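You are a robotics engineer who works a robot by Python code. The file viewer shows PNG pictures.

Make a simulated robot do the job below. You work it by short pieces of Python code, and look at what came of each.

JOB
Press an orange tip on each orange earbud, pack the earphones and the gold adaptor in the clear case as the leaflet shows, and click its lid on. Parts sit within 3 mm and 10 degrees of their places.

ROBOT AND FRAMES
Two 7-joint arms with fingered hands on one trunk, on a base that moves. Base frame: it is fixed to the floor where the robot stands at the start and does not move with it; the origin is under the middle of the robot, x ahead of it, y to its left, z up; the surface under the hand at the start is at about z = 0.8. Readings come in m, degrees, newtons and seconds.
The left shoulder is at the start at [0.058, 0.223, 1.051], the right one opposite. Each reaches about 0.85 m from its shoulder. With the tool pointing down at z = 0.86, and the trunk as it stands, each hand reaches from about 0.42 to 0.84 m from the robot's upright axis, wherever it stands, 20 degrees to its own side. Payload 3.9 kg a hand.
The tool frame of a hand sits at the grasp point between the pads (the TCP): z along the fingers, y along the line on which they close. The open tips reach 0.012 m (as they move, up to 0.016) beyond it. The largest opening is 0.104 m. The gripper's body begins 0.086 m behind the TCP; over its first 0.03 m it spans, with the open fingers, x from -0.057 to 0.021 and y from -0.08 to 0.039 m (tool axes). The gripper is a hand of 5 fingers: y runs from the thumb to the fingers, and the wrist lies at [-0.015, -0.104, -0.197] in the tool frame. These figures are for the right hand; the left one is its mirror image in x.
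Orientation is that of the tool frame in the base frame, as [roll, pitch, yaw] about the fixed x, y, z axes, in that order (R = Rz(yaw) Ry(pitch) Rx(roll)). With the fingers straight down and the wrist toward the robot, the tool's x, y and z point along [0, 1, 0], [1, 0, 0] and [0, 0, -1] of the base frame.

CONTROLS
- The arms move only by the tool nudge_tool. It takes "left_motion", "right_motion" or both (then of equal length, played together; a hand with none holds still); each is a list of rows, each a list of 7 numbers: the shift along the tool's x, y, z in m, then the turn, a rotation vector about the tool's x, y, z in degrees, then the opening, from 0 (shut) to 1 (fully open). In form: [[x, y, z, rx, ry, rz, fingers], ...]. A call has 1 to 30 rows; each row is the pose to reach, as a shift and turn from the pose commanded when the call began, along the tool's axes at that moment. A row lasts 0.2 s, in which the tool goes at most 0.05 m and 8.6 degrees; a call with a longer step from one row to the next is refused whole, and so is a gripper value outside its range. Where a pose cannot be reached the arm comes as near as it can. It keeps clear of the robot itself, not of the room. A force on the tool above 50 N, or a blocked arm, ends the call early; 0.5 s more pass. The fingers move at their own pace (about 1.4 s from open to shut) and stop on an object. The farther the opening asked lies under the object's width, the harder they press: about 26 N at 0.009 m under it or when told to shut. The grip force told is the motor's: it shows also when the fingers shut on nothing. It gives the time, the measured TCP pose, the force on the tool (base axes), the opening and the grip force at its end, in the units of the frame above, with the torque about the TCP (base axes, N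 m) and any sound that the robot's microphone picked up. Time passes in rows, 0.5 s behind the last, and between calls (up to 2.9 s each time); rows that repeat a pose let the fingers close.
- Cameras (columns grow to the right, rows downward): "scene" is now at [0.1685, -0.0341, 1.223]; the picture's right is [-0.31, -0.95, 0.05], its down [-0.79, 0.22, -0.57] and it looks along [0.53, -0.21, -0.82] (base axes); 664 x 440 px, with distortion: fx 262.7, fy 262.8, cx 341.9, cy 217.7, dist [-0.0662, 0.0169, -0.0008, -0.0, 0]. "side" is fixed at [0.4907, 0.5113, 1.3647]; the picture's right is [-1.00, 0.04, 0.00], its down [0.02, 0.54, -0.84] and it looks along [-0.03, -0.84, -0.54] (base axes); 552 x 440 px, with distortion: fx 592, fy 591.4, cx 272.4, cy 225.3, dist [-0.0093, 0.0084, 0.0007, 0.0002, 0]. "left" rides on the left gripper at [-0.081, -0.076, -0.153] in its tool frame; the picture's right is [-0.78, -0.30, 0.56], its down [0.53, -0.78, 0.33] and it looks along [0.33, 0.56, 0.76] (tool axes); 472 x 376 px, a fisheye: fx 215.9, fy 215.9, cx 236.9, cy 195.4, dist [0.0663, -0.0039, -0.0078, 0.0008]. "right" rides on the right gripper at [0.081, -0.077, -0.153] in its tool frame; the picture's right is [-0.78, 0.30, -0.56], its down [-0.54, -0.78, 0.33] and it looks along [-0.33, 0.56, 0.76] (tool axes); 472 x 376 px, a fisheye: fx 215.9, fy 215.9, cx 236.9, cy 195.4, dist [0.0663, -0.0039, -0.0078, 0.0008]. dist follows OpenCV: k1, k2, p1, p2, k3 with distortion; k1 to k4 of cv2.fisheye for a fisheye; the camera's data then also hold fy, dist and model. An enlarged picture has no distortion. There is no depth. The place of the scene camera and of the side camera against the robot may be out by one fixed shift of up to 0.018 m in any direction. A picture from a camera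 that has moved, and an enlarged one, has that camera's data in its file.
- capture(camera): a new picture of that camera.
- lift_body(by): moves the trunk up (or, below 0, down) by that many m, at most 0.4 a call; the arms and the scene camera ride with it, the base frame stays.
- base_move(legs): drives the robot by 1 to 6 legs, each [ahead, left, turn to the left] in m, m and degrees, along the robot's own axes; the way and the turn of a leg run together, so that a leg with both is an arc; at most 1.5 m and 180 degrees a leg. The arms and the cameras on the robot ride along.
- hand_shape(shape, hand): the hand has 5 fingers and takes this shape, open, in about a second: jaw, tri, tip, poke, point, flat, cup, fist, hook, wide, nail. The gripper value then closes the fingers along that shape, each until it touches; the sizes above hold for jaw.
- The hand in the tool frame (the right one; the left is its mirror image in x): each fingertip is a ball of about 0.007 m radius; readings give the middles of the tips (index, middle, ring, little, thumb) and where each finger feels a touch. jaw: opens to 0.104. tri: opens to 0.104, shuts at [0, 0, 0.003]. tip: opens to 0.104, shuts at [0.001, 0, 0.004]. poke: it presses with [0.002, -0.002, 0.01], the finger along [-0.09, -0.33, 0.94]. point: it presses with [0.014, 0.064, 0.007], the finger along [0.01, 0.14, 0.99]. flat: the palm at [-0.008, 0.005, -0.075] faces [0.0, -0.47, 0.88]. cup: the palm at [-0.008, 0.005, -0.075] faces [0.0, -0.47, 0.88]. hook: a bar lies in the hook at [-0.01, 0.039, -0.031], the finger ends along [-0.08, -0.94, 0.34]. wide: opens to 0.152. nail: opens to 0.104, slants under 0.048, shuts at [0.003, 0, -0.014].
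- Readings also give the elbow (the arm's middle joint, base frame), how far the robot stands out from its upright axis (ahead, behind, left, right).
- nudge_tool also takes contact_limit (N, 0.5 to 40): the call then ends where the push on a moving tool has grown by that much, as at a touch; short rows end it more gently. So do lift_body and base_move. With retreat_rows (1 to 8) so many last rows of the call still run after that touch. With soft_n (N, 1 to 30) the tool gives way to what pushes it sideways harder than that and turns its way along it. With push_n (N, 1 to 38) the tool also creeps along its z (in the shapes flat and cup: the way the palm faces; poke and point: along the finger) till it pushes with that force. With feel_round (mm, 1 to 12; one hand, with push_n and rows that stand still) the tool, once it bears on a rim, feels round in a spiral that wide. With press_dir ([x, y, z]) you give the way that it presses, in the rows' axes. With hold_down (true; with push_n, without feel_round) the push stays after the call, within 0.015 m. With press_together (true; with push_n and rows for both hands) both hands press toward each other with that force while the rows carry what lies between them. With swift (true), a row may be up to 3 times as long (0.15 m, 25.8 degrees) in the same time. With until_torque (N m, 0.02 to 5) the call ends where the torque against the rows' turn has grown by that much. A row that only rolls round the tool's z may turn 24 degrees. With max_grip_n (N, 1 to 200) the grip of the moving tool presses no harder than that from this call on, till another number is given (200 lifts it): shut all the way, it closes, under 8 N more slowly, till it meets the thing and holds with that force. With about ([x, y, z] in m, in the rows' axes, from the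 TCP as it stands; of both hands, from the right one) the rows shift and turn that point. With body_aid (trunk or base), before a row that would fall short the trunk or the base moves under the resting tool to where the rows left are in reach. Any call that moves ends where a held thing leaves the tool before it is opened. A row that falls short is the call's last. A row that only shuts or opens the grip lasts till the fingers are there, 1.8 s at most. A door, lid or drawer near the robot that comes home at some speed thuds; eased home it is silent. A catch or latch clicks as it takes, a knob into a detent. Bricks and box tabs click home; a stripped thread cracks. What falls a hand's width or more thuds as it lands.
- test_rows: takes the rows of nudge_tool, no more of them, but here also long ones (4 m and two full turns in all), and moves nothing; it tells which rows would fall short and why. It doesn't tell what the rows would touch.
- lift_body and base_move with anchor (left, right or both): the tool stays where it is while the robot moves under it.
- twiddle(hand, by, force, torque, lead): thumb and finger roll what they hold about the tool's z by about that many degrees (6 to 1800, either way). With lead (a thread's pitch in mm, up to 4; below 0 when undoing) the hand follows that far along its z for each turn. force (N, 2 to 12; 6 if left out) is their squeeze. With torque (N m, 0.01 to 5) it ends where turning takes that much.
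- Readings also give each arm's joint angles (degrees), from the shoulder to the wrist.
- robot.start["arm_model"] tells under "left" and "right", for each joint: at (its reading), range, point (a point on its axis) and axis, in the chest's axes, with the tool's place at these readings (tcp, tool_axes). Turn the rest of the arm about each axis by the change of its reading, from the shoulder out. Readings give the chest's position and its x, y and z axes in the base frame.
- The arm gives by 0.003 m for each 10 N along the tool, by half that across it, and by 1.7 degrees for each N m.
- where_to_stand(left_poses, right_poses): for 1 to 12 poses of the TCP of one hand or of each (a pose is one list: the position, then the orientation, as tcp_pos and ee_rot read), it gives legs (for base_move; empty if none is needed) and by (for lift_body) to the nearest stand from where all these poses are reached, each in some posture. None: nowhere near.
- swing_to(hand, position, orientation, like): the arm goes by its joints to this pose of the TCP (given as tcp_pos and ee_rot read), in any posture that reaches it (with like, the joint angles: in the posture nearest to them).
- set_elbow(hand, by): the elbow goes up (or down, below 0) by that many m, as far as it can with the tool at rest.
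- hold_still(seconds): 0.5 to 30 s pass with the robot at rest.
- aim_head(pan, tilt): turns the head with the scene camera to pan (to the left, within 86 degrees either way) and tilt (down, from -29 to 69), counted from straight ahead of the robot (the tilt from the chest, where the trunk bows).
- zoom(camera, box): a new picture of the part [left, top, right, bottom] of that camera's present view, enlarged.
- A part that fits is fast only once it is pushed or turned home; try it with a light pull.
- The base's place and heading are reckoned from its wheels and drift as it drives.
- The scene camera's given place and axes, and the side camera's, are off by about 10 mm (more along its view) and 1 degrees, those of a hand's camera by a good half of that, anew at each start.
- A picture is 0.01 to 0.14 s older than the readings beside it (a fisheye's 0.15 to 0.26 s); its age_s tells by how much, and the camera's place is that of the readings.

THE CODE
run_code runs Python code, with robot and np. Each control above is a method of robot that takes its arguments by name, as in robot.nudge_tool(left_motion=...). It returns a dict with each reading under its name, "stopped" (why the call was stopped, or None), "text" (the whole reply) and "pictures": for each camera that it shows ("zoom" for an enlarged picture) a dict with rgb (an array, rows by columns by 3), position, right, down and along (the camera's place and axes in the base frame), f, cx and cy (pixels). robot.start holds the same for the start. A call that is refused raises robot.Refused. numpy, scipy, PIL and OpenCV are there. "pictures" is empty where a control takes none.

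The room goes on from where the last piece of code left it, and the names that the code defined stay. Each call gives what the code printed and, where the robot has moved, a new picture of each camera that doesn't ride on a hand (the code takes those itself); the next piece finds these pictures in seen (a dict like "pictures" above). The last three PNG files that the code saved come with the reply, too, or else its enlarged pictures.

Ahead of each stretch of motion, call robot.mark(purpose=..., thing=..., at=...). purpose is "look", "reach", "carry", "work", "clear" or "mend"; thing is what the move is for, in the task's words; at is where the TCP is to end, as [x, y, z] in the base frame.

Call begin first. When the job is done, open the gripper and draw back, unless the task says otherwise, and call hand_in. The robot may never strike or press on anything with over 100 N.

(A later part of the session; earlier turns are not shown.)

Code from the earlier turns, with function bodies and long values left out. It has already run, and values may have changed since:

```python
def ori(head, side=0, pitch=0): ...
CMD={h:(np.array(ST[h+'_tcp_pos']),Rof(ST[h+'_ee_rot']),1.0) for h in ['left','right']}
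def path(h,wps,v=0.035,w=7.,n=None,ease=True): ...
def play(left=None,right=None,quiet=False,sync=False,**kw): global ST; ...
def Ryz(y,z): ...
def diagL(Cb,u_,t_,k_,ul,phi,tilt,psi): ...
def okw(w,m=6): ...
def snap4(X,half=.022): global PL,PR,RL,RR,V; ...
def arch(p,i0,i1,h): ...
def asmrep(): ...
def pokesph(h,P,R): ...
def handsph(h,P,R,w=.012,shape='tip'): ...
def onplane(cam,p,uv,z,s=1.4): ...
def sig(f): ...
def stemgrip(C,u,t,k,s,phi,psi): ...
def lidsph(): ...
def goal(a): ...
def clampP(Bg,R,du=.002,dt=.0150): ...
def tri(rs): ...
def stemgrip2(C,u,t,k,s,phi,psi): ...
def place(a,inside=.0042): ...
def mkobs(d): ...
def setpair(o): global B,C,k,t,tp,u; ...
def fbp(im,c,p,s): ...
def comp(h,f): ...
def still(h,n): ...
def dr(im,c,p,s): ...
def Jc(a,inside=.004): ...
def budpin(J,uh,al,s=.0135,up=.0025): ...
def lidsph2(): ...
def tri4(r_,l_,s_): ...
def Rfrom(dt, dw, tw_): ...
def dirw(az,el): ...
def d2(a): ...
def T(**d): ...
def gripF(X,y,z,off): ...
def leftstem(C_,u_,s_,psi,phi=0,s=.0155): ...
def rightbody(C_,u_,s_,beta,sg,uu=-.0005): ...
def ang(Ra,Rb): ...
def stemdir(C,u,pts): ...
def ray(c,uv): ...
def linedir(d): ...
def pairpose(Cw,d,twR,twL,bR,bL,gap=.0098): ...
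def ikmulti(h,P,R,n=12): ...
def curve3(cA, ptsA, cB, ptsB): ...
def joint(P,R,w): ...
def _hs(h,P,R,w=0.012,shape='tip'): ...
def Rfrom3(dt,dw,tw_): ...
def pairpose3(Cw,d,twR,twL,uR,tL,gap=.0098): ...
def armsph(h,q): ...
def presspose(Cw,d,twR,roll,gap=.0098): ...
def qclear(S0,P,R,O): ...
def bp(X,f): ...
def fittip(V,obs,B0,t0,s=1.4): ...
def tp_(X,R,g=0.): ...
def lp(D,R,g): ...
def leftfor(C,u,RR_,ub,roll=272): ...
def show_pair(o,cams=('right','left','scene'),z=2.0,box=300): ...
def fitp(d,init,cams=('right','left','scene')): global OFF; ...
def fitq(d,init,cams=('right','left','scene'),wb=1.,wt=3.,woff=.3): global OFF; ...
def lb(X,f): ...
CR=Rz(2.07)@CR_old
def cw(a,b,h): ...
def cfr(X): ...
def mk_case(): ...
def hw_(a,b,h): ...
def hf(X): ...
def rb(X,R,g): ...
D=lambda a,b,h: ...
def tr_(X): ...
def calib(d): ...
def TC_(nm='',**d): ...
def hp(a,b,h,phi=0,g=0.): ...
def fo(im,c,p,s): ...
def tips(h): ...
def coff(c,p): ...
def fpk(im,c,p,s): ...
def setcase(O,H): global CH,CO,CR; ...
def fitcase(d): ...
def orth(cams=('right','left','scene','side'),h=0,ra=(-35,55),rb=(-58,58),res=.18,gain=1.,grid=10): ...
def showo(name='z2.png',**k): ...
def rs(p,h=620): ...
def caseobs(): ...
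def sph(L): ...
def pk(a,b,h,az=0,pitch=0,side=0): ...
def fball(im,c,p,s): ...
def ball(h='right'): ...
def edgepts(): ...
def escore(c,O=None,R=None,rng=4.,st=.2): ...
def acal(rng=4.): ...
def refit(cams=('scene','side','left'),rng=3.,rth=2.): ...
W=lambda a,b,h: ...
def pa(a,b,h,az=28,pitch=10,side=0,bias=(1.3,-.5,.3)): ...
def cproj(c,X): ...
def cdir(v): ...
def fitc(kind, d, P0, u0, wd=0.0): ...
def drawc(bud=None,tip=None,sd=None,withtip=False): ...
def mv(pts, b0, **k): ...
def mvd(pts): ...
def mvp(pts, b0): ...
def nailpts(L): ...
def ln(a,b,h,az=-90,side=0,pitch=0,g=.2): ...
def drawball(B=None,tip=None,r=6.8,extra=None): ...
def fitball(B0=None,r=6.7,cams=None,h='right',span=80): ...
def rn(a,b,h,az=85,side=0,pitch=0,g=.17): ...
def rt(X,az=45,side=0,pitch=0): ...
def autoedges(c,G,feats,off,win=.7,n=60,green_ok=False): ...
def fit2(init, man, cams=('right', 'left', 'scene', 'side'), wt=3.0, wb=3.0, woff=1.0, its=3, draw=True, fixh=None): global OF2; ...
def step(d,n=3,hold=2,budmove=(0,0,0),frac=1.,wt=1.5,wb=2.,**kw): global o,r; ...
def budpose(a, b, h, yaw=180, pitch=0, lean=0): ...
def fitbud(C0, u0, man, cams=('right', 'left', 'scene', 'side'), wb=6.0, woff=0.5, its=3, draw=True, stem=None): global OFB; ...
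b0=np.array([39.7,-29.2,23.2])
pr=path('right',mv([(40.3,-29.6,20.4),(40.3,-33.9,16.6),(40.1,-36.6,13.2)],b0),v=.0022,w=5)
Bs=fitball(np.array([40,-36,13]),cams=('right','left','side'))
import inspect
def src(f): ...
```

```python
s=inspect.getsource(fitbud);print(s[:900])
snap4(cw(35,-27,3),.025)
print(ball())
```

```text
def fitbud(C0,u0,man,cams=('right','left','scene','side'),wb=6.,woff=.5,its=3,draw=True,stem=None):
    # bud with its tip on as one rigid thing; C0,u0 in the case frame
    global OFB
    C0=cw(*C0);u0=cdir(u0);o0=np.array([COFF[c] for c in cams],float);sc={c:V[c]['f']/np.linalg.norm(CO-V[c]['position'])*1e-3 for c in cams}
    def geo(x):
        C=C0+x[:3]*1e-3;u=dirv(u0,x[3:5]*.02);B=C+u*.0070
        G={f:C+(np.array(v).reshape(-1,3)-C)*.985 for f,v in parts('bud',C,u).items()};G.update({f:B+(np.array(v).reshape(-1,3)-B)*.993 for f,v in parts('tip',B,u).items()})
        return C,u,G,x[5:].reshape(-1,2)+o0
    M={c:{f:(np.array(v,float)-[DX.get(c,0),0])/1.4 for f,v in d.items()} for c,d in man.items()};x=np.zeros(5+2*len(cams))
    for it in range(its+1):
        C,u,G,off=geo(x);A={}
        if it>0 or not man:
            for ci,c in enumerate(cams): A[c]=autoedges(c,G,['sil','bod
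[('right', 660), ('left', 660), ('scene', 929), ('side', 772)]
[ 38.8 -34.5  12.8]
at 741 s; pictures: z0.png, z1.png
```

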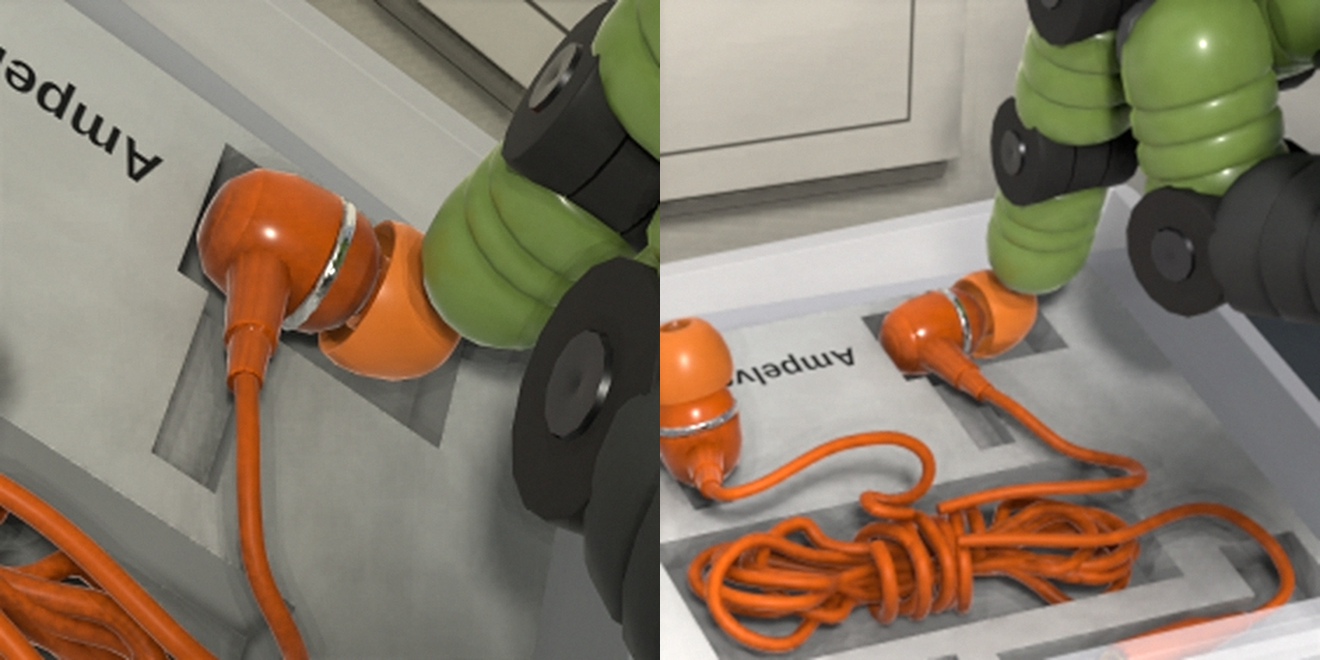

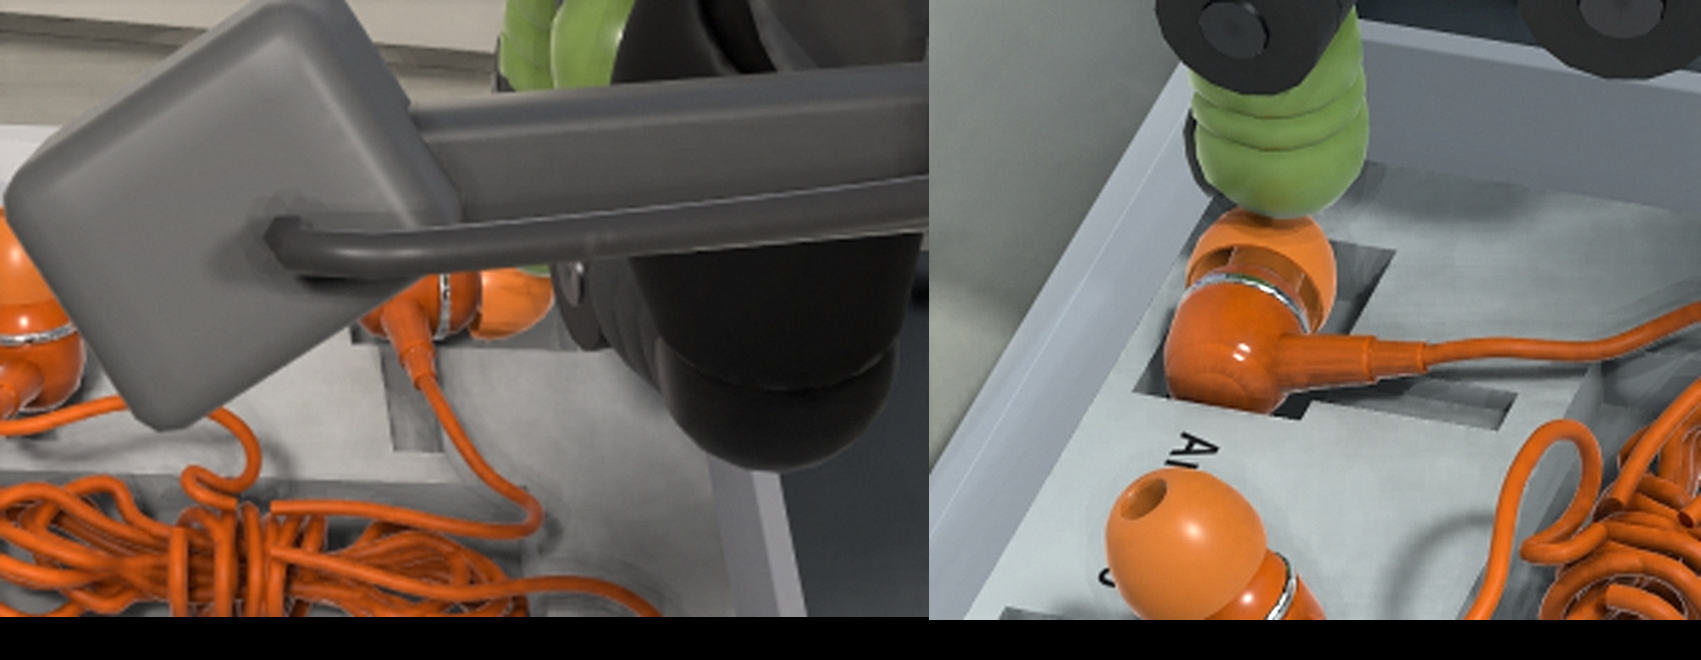

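```python
acal()
C_,u_=fitbud((40,-23.5,1),(0,-1,.05),{},woff=.08,stem=dict(right=(247,403),left=(983,396),scene=(425,382),side=(1425,358)))
b0=fitball((39.7,-34.7,14.3),cams=('right','left','side'))
```

```text
offsets right [-0.2 -0.2] (13) | left [0.  0.6] (50) | scene [-1.2  0. ] (17) | side [0.4 0. ] (8)
n {'right': 68, 'left': 63, 'scene': 30, 'side': 54} med 0.52 off [[-0.8, -0.4], [-0.0, 0.6], [-1.2, 0.0], [0.4, -0.3]]
bud [ 40.7 -23.5   0.9] axis [ 0.114 -0.993  0.   ] elev 0.0 yaw 6.6 dome centre [ 41.8 -33.1   0.9]
stem end [ 25.  -23.2   1.9] [-0.3 -0.9  0.5  0.1  0.3  0.5 -0.1  0.1]
stem dir [-0.991 -0.114  0.062] elev 3.6 total angle off 7.5
ball seen [ 40.3 -35.5  13.6] r 6.7 kin [ 38.8 -34.5  12.8] n {'right': 3, 'left': 9, 'side': 9} rms 0.20
at 741 s; pictures: z2.png
```

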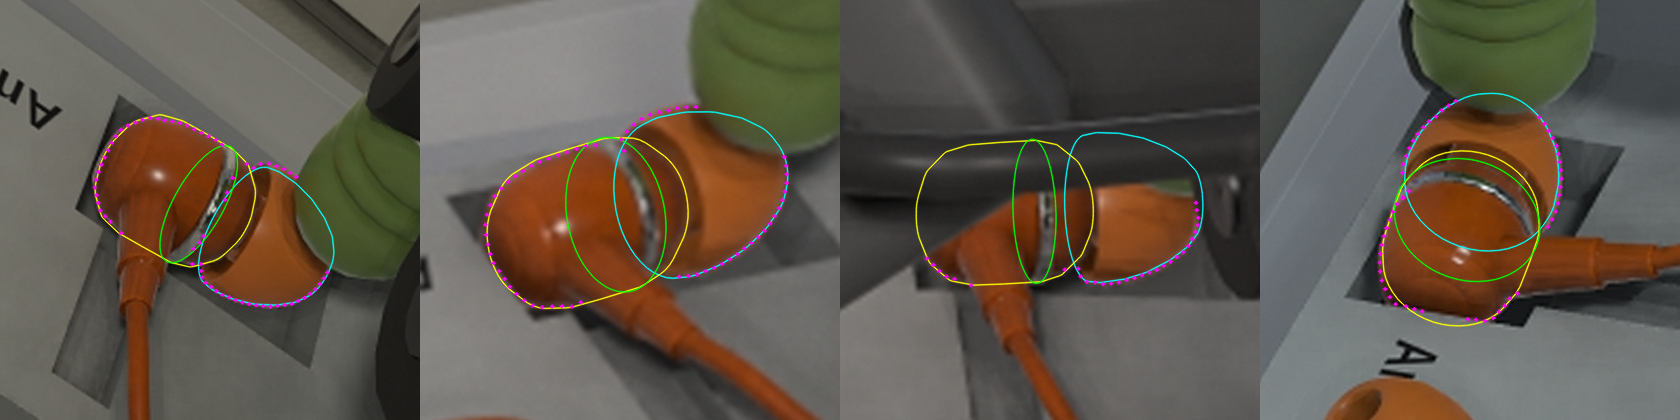

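```python
robot.mark(purpose='work',thing='left earbud',at=(CMD['right'][0]+CR@np.array([-2,1,-1.])*1e-3).round(4).tolist())
pl=path('right',mvd([(-2.2,1.0,-0.9)]),v=.0008);pl+=[pl[-1]]
r=play(right=pl,contact_limit=2.2)
snap4(cw(35,-27,3),.025)
b0=fitball((38.5,-34.7,13),cams=('right','left','side'))
```

```text
right [ 0.5105 -0.2995  0.8353] [162.4  -0.2  77.5] dev mm [ 0.6 -0.2 -1.5] deg 0.5 F [-0.2, -1.0, -0.2] w 0.0 g 0.0
    q [ 103   71 -107  130   26  -69   89] idx [0.0018, 0.0015, 0.0031] th [0.0059, -0.0029, -0.0405]
  > right joints allow a turn about the tool's z of: [90.0, -50.0]
[('right', 660), ('left', 660), ('scene', 929), ('side', 772)]
ball seen [ 38.5 -34.9  12.8] r 6.6 kin [ 36.3 -34.   13.6] n {'right': 1, 'left': 9, 'side': 9} rms 0.12
at 742 s; pictures: scene, side, z0.png, z1.png
```

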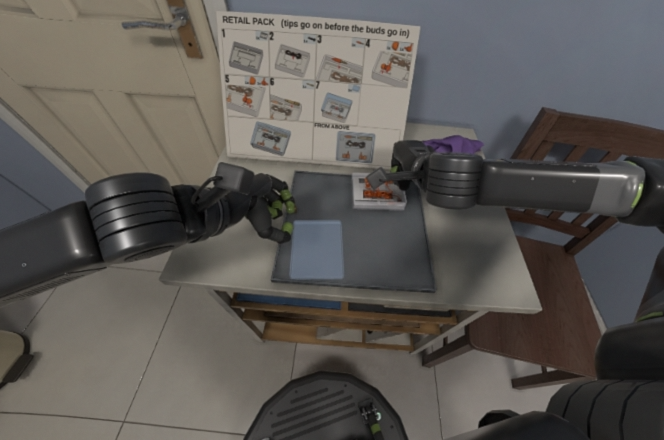

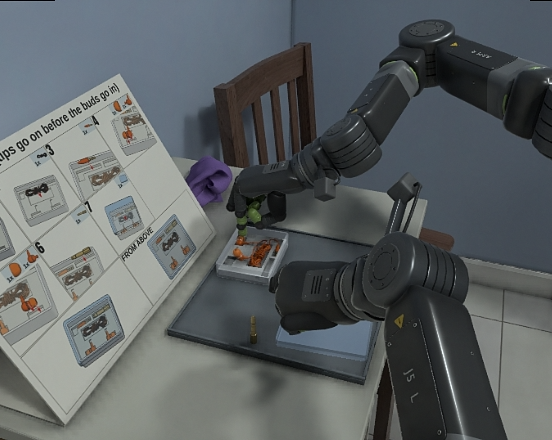

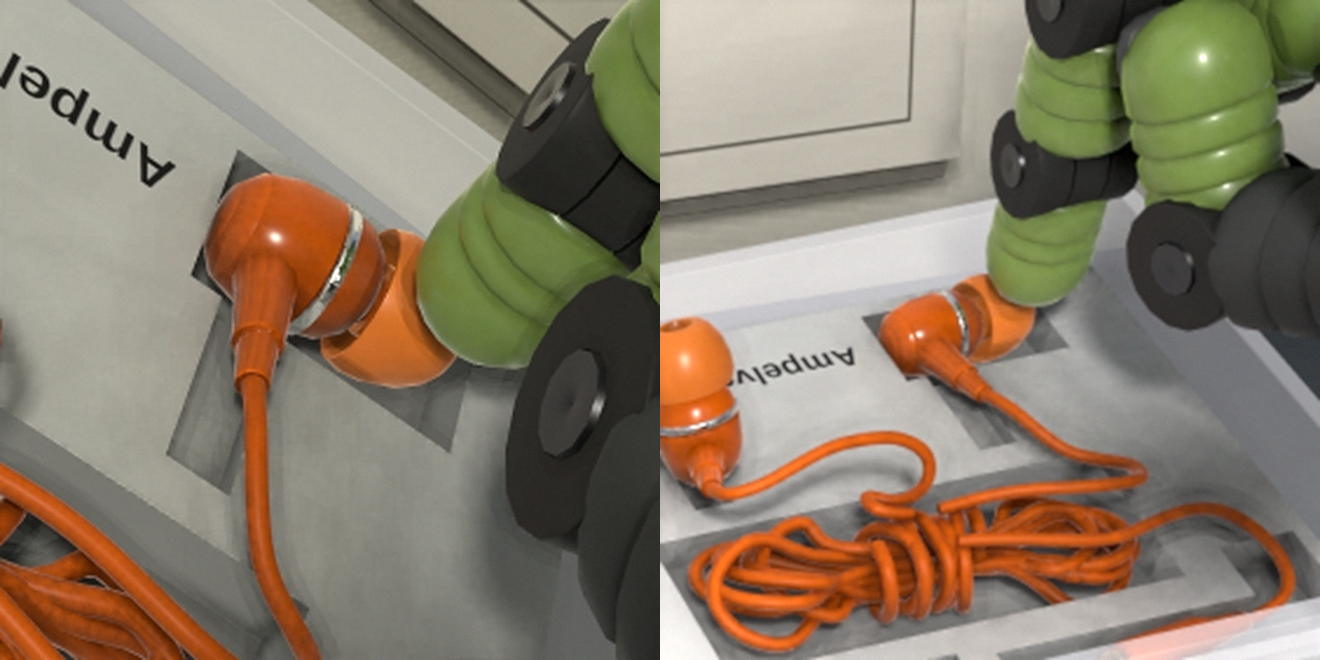

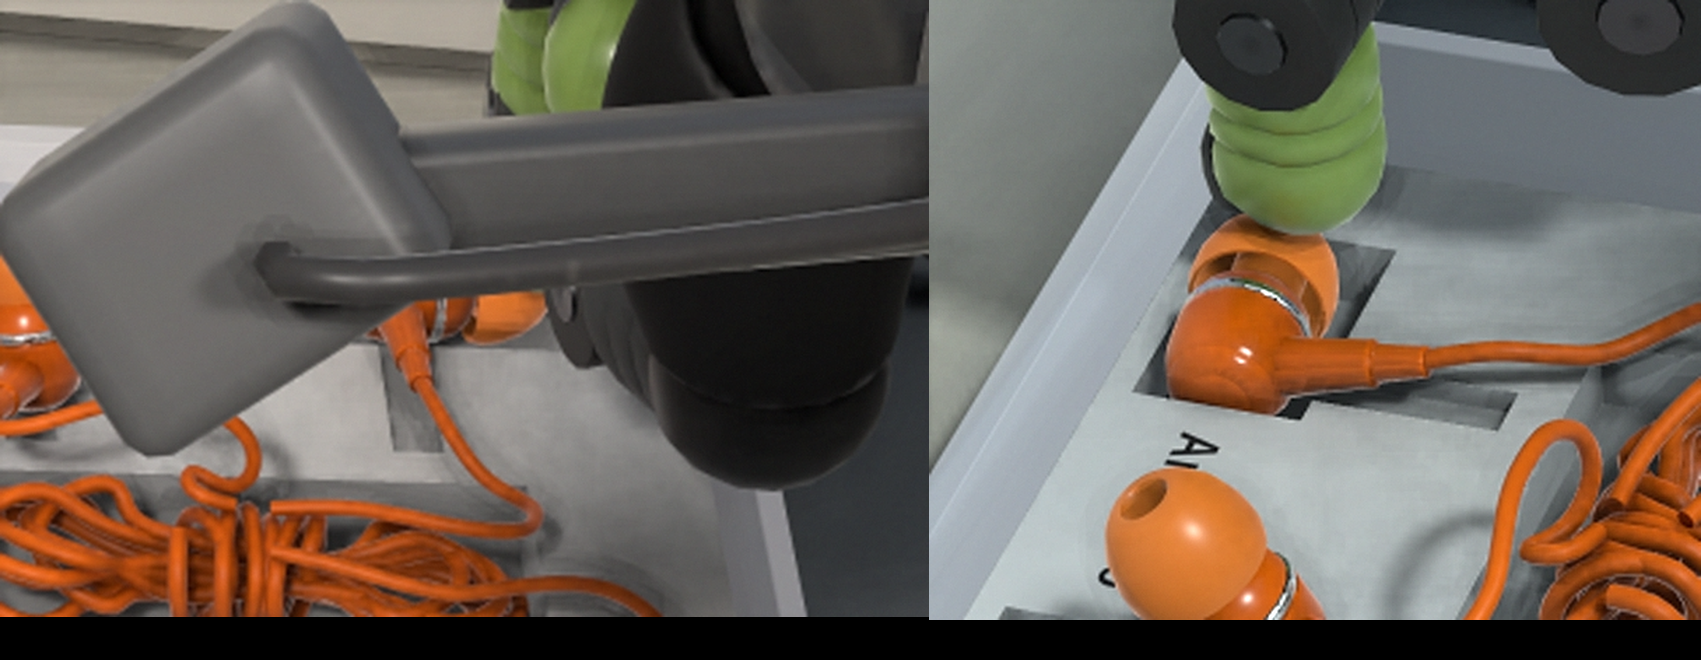

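```python
C_,u_=fitbud((40.3,-23.5,.7),(.08,-1,-.03),{},woff=.08,stem=dict(right=(253,406),left=(982,397),scene=(422,383),side=(1427,360)))
```

```text
n {'right': 64, 'left': 54, 'scene': 25, 'side': 49} med 0.56 off [[-0.2, -0.4], [0.0, 0.6], [-1.2, 0.0], [0.4, -0.0]]
bud [ 40.2 -23.2   1.2] axis [ 0.122 -0.991 -0.047] elev -2.7 yaw 7.0 dome centre [ 41.4 -32.8   0.7]
stem end [ 24.6 -22.7   2.2] [-0.3 -1.   0.6  0.   0.3  0.5 -0.1  0.3]
stem dir [-0.99  -0.125  0.058] elev 3.3 total angle off 8.3
at 742 s; pictures: z2.png
```

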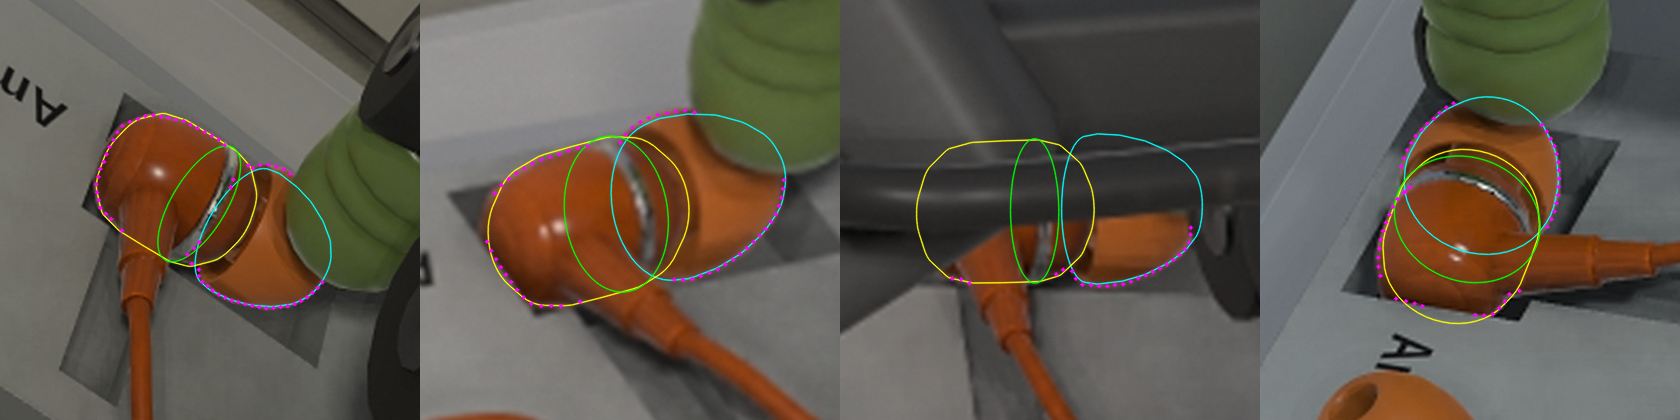

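```python
robot.mark(purpose='reach',thing='left earbud stem',at=(CMD['right'][0]+CR@(np.array([30,-23,15.])-b0)*1e-3).round(4).tolist())
pl=path('right',mv([(38.3,-34.8,16),(35,-30,18),(30.5,-23.5,16)],b0),v=.004);pl+=[pl[-1]]*2
r=play(right=pl)
snap4(cw(35,-27,3),.025)
b0=fitball((30.5,-23.5,16),cams=('right','left','side'))
```

```text
right [ 0.5063 -0.2861  0.8389] [162.4  -0.2  77.5] dev mm [ 0.7 -0.1 -1. ] deg 0.5 F [-0.2, 0.2, 0.0] w 0.0 g 0.1
    q [ 103   69 -106  131   26  -72   90] idx [0.0018, 0.0015, 0.0031] th [0.0059, -0.0029, -0.0405]
  > left_mean force: [-0.05, 0.26, 0.1]
  > right_mean force: [0.24, -0.07, 0.33]
  > right joints allow a turn about the tool's z of: [90.0, -240.0]
[('right', 660), ('left', 660), ('scene', 929), ('side', 772)]
ball seen [ 31.  -23.9  15.2] r 6.6 kin [ 27.7 -24.2  15.4] n {'right': 1, 'left': 6, 'side': 10} rms 0.36
at 744 s; pictures: scene, side, z0.png, z1.png
```

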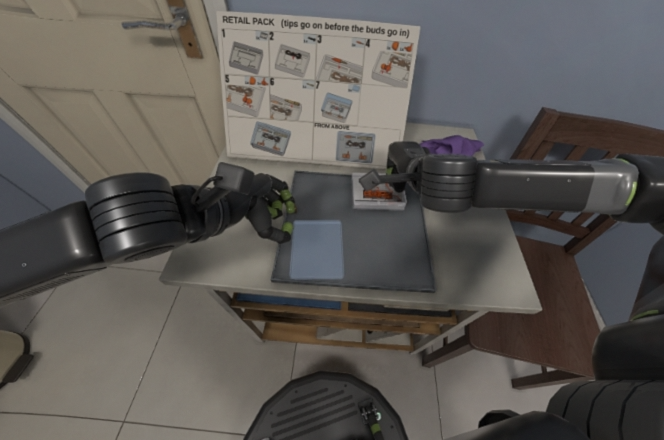

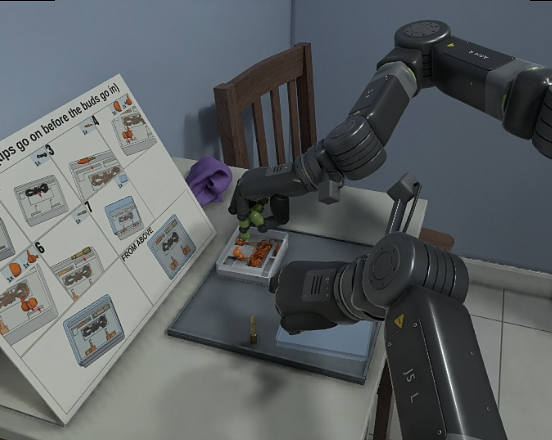

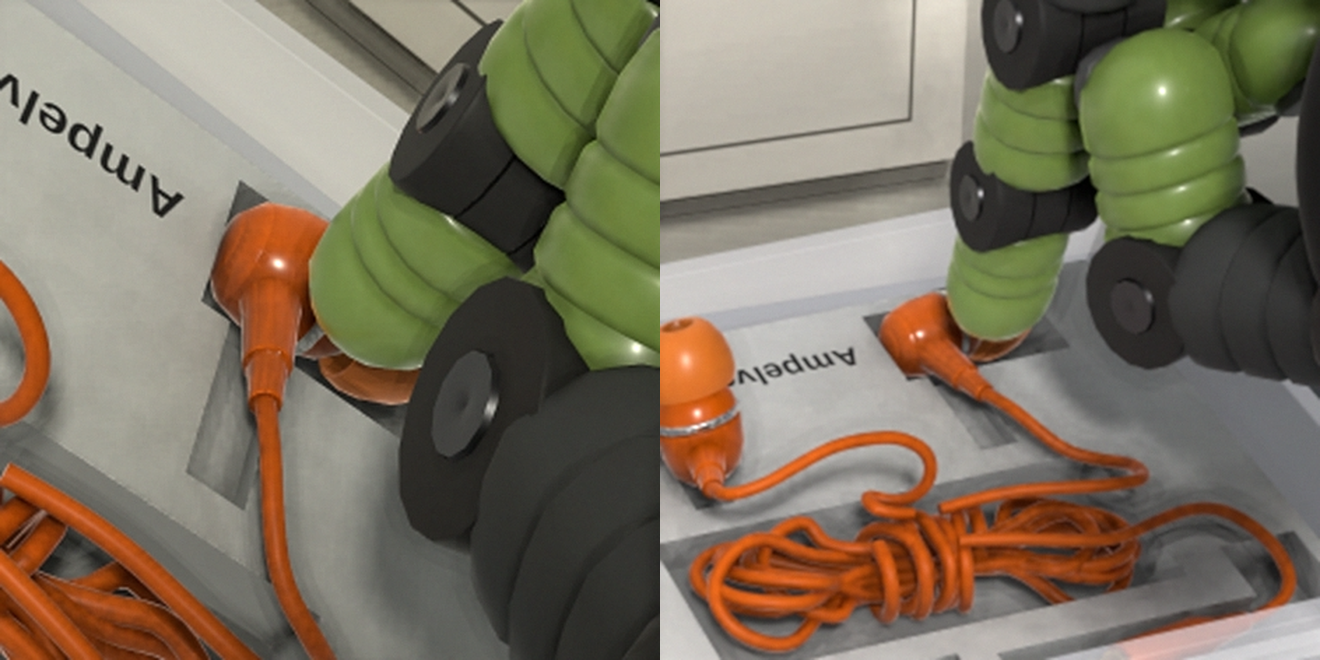

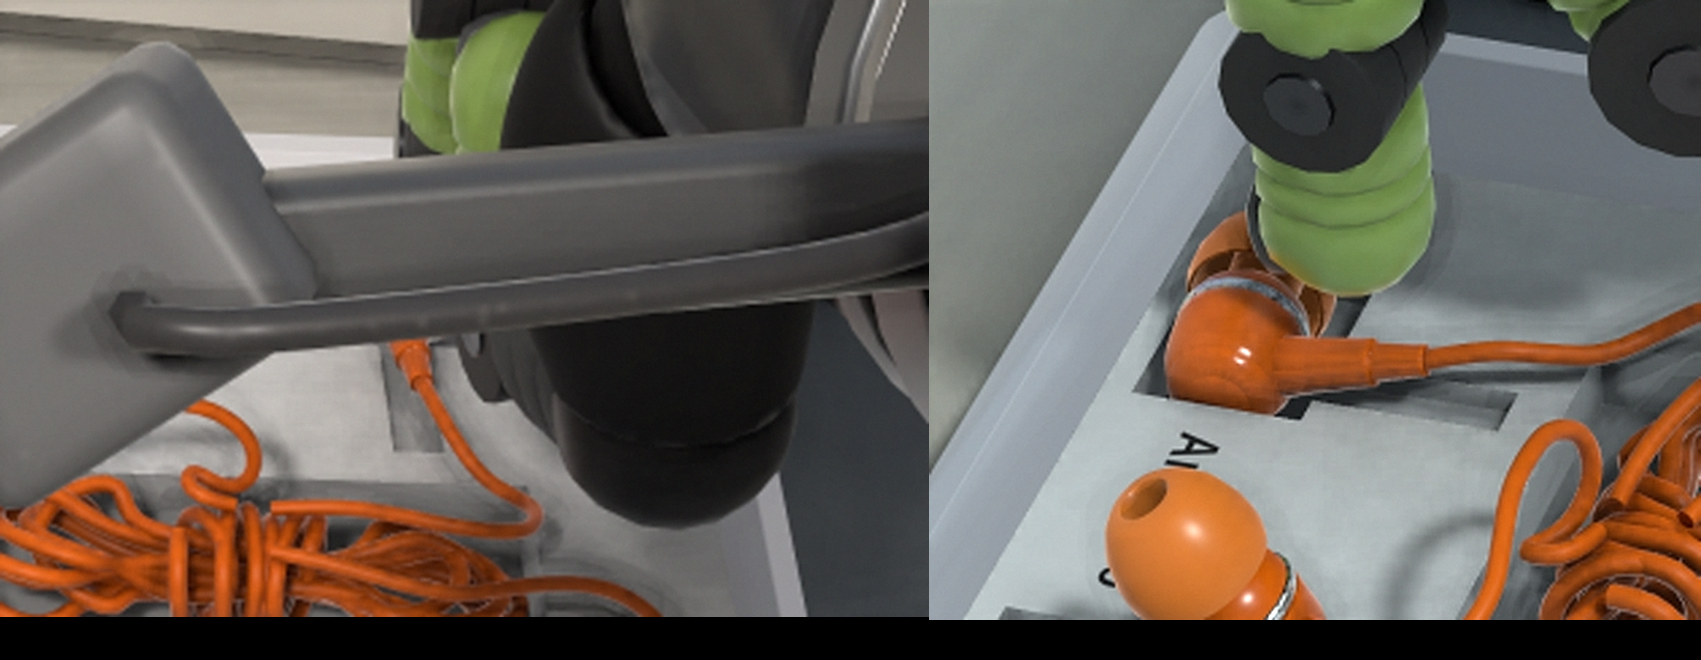

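```python
robot.mark(purpose='work',thing='left earbud stem',at=(CMD['right'][0]+CR@(np.array([27.5,-23,9.])-b0)*1e-3).round(4).tolist())
pl=path('right',mv([(28,-23.6,13),(27.5,-23.4,11),(27.5,-23.0,9.0)],b0),v=.0016);pl+=[pl[-1]]
r=play(right=pl,contact_limit=2.0)
snap4(cw(33,-25,3),.025)
b0=fitball((27.5,-23,9),cams=('right','left','side'))
```

```text
right [ 0.5027 -0.2848  0.8332] [162.4  -0.2  77.5] dev mm [ 0.2 -0.7 -0.5] deg 0.5 F [0.2, 0.8, 0.5] w 0.0 g 0.1
    q [ 102   69 -106  132   25  -73   92] idx [0.0018, 0.0015, 0.0031] th [0.0059, -0.0029, -0.0405]
  > right joints allow a turn about the tool's z of: [90.0, -250.0]
[('right', 660), ('left', 660), ('scene', 929), ('side', 772)]
ball seen [ 26.8 -22.4   9.7] r 6.7 kin [ 23.7 -22.1  11.5] n {'right': 0, 'left': 5, 'side': 5} rms 0.04
at 747 s; pictures: scene, side, z0.png, z1.png
```

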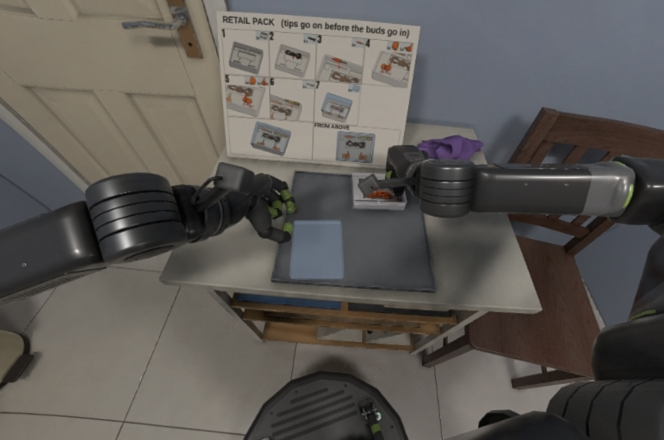

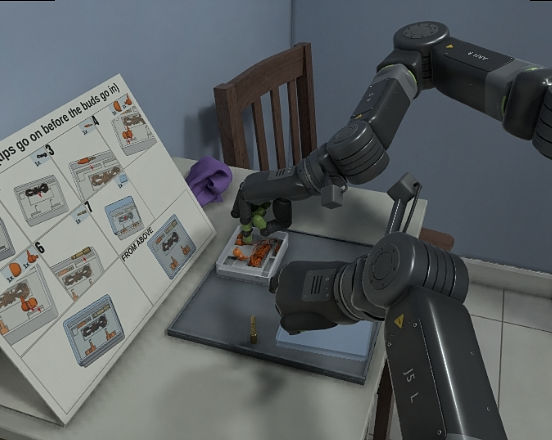

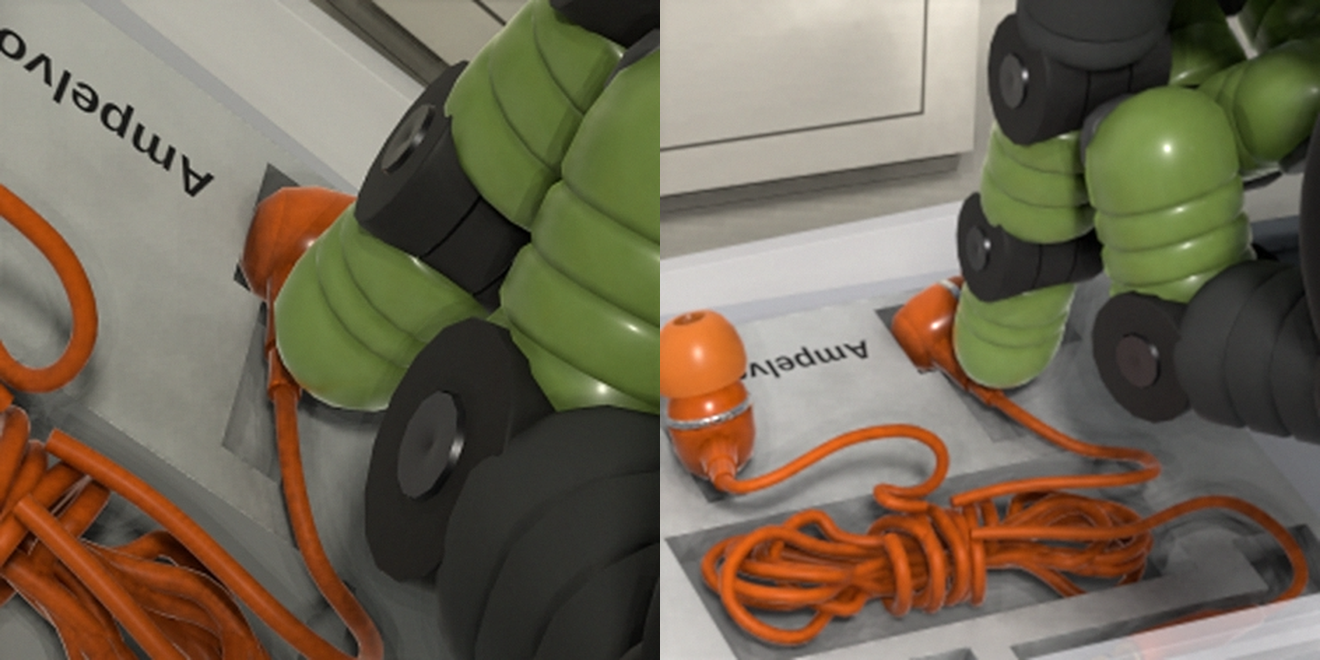

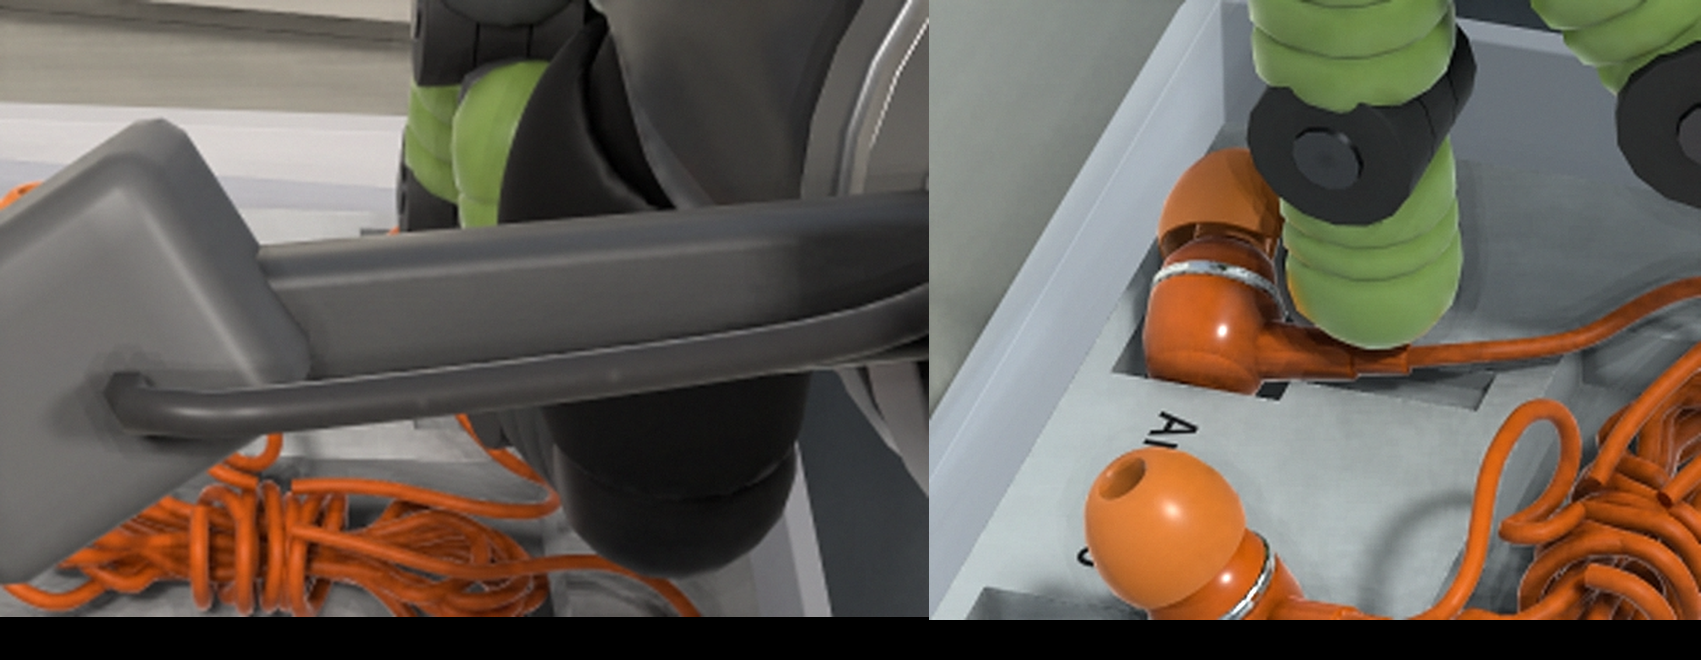

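```python
C_,u_=fitbud((40.3,-23,1),(.05,-1,.4),{},cams=('right','left','side'),woff=.08,stem=dict(right=(287,398),left=(990,396),side=(1410,358)))
```

```text
n {'right': 25, 'left': 25, 'side': 42} med 0.23 off [[0.4, -0.3], [-0.0, 0.6], [0.4, -0.0]]
bud [ 41.1 -23.7   0.9] axis [ 0.163 -0.937  0.309] elev 18.0 yaw 9.8 dome centre [ 42.6 -32.8   3.9]
stem end [ 24.6 -22.7   0.9] [-0.6 -0.5  0.9  0.2 -0.4 -0.1]
stem dir [-0.987 -0.148  0.07 ] elev 4.0 total angle off 20.6
at 747 s; pictures: z2.png
```

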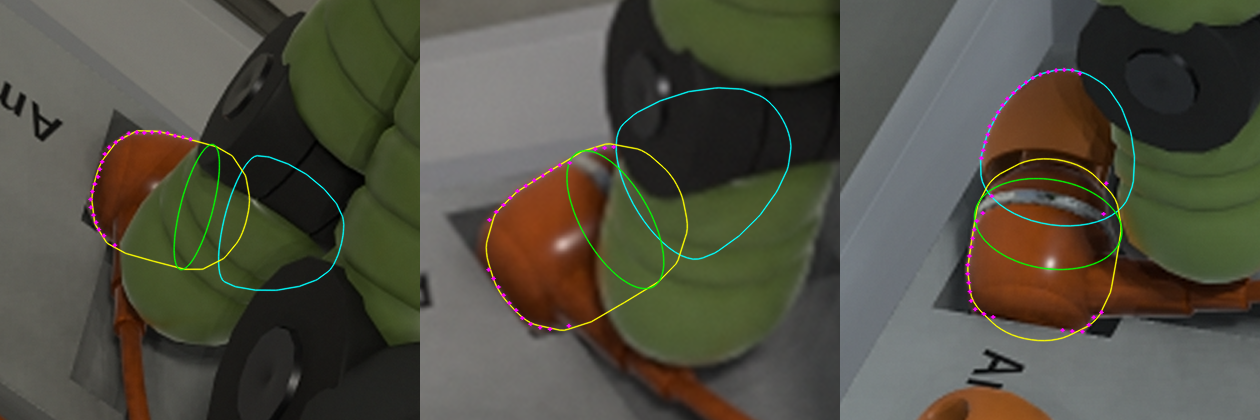

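```python
pl=path('right',mvd([(0,-.3,-.9)]),v=.0006);pl+=[pl[-1]]
r=play(right=pl,contact_limit=1.8)
snap4(cw(33,-25,3),.025)
b0=fitball((26.8,-22.5,9),cams=('right','left','side'))
```

```text
right [ 0.5015 -0.2849  0.8327] [162.4  -0.2  77.5] dev mm [-0.9 -0.5 -0.1] deg 0.5 F [0.1, -1.2, 0.7] w 0.0 g 0.1
    q [ 102   69 -106  132   25  -72   92] idx [0.0018, 0.0015, 0.0031] th [0.0059, -0.0029, -0.0405]
  > right joints allow a turn about the tool's z of: [90.0, -250.0]
[('right', 660), ('left', 660), ('scene', 929), ('side', 772)]
ball seen [ 26.8 -22.7   9.7] r 6.7 kin [ 24.2 -22.    9.5] n {'right': 0, 'left': 5, 'side': 5} rms 0.05
at 747 s; pictures: scene, side, z0.png, z1.png
```

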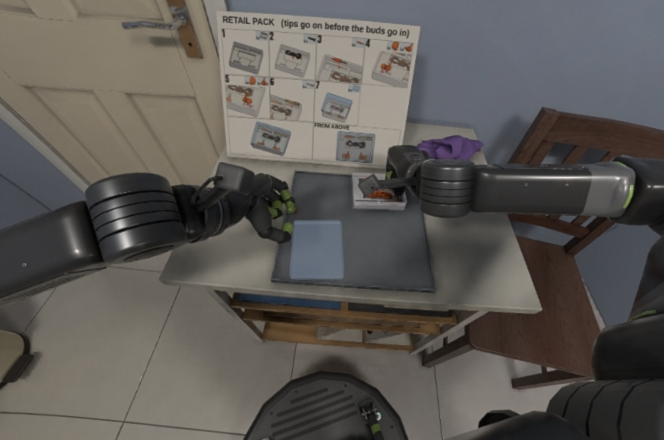

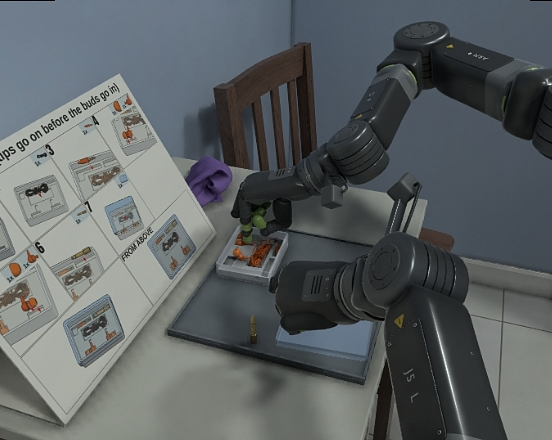

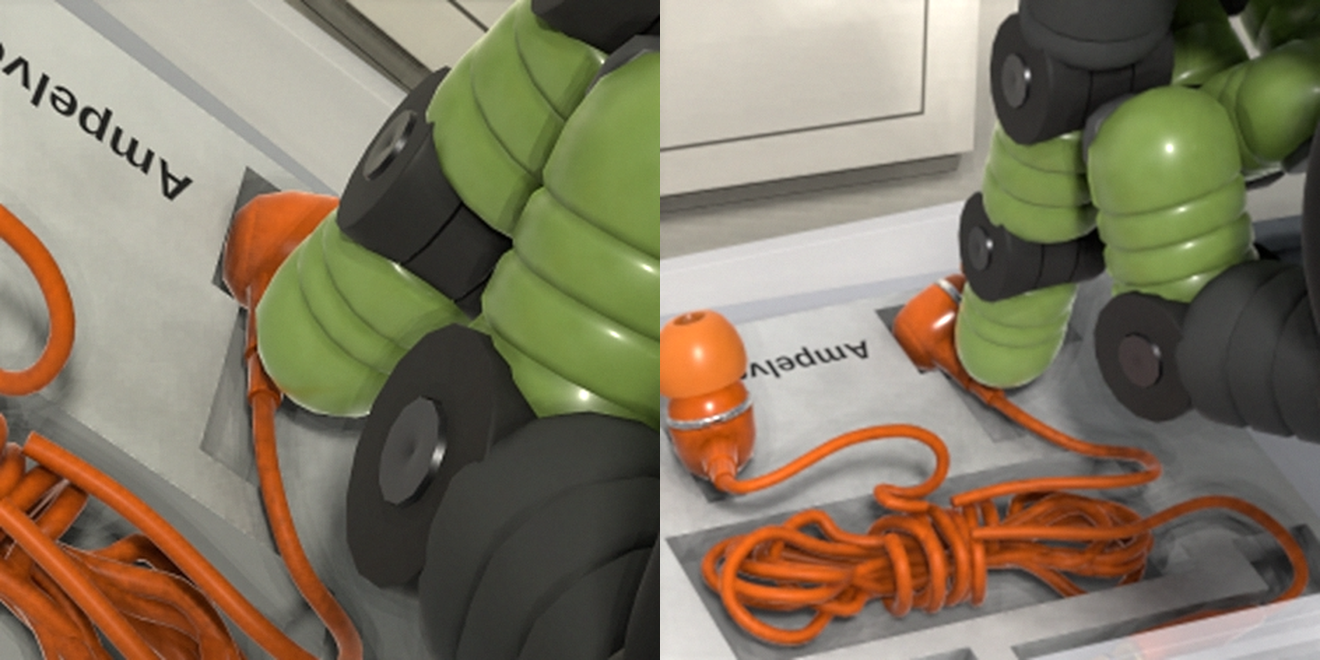

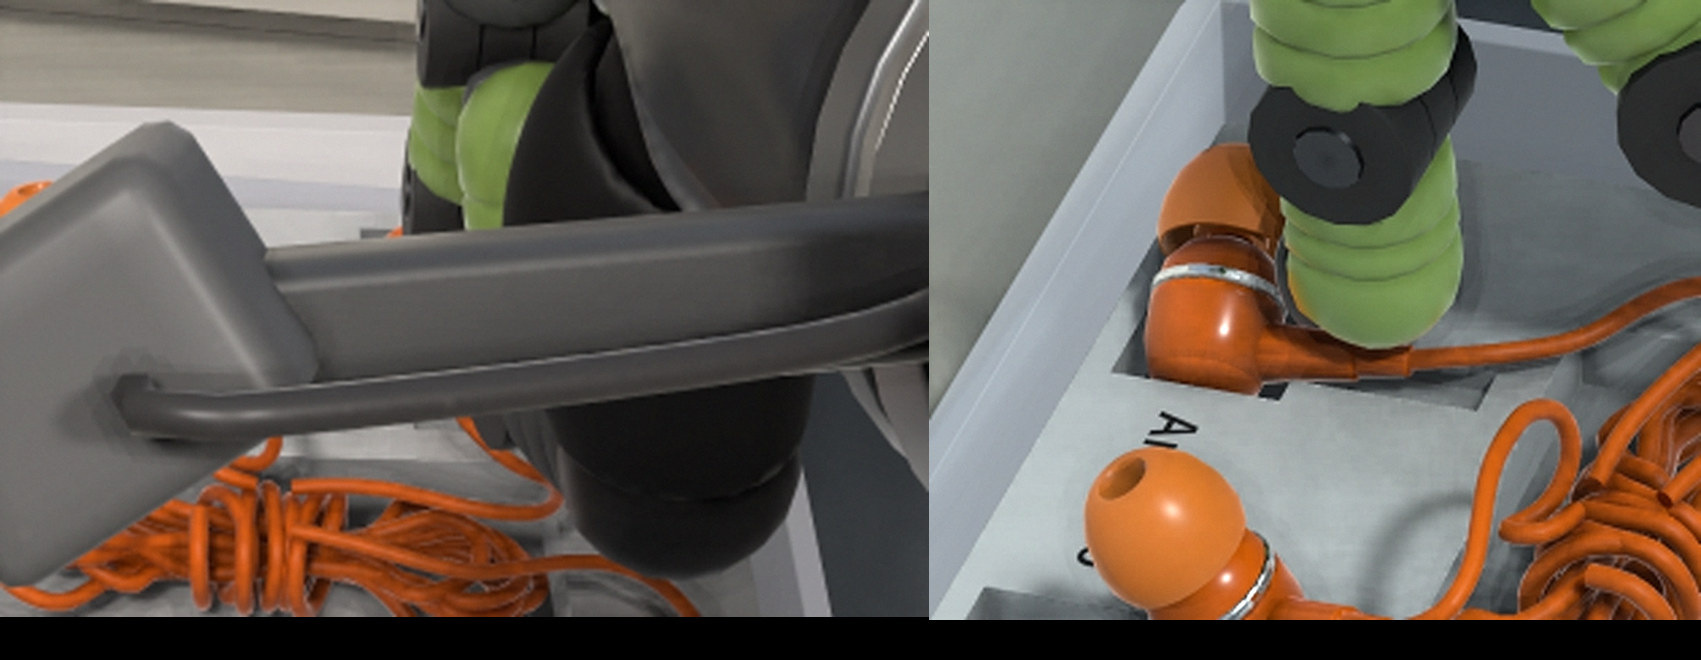

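```python
robot.mark(purpose='reach',thing='left earbud tip',at=(CMD['right'][0]+CR@(np.array([40.5,-34.5,20.])-b0)*1e-3).round(4).tolist())
b1=b0+np.array([0,0,-1.2])
pl=path('right',mv([(26.5,-23,13),(28,-25,18),(35,-31,21),(40,-34.5,20.5)],b1),v=.004);pl+=[pl[-1]]*2
r=play(right=pl)
snap4(cw(35,-27,3),.025)
b0=fitball((40,-34.5,20.5),cams=('right','left','side'))
```

```text
right [ 0.5114 -0.2987  0.844 ] [162.5  -0.2  77.5] dev mm [-0.1  0.9 -0.8] deg 0.6 F [-0.5, 0.0, -0.2] w 0.0 g 0.1
    q [ 107   71 -109  130   28  -70   89] idx [0.0018, 0.0015, 0.0031] th [0.0059, -0.0029, -0.0405]
  > left_mean force: [-0.17, 0.05, 0.16]
  > right_mean force: [-0.26, -0.14, 0.3]
  > right joints allow a turn about the tool's z of: [90.0, -240.0]
[('right', 660), ('left', 660), ('scene', 929), ('side', 772)]
ball seen [ 39.8 -34.3  19.4] r 6.7 kin [ 36.3 -33.1  20.4] n {'right': 7, 'left': 14, 'side': 11} rms 0.30
at 750 s; pictures: scene, side, z0.png, z1.png
```

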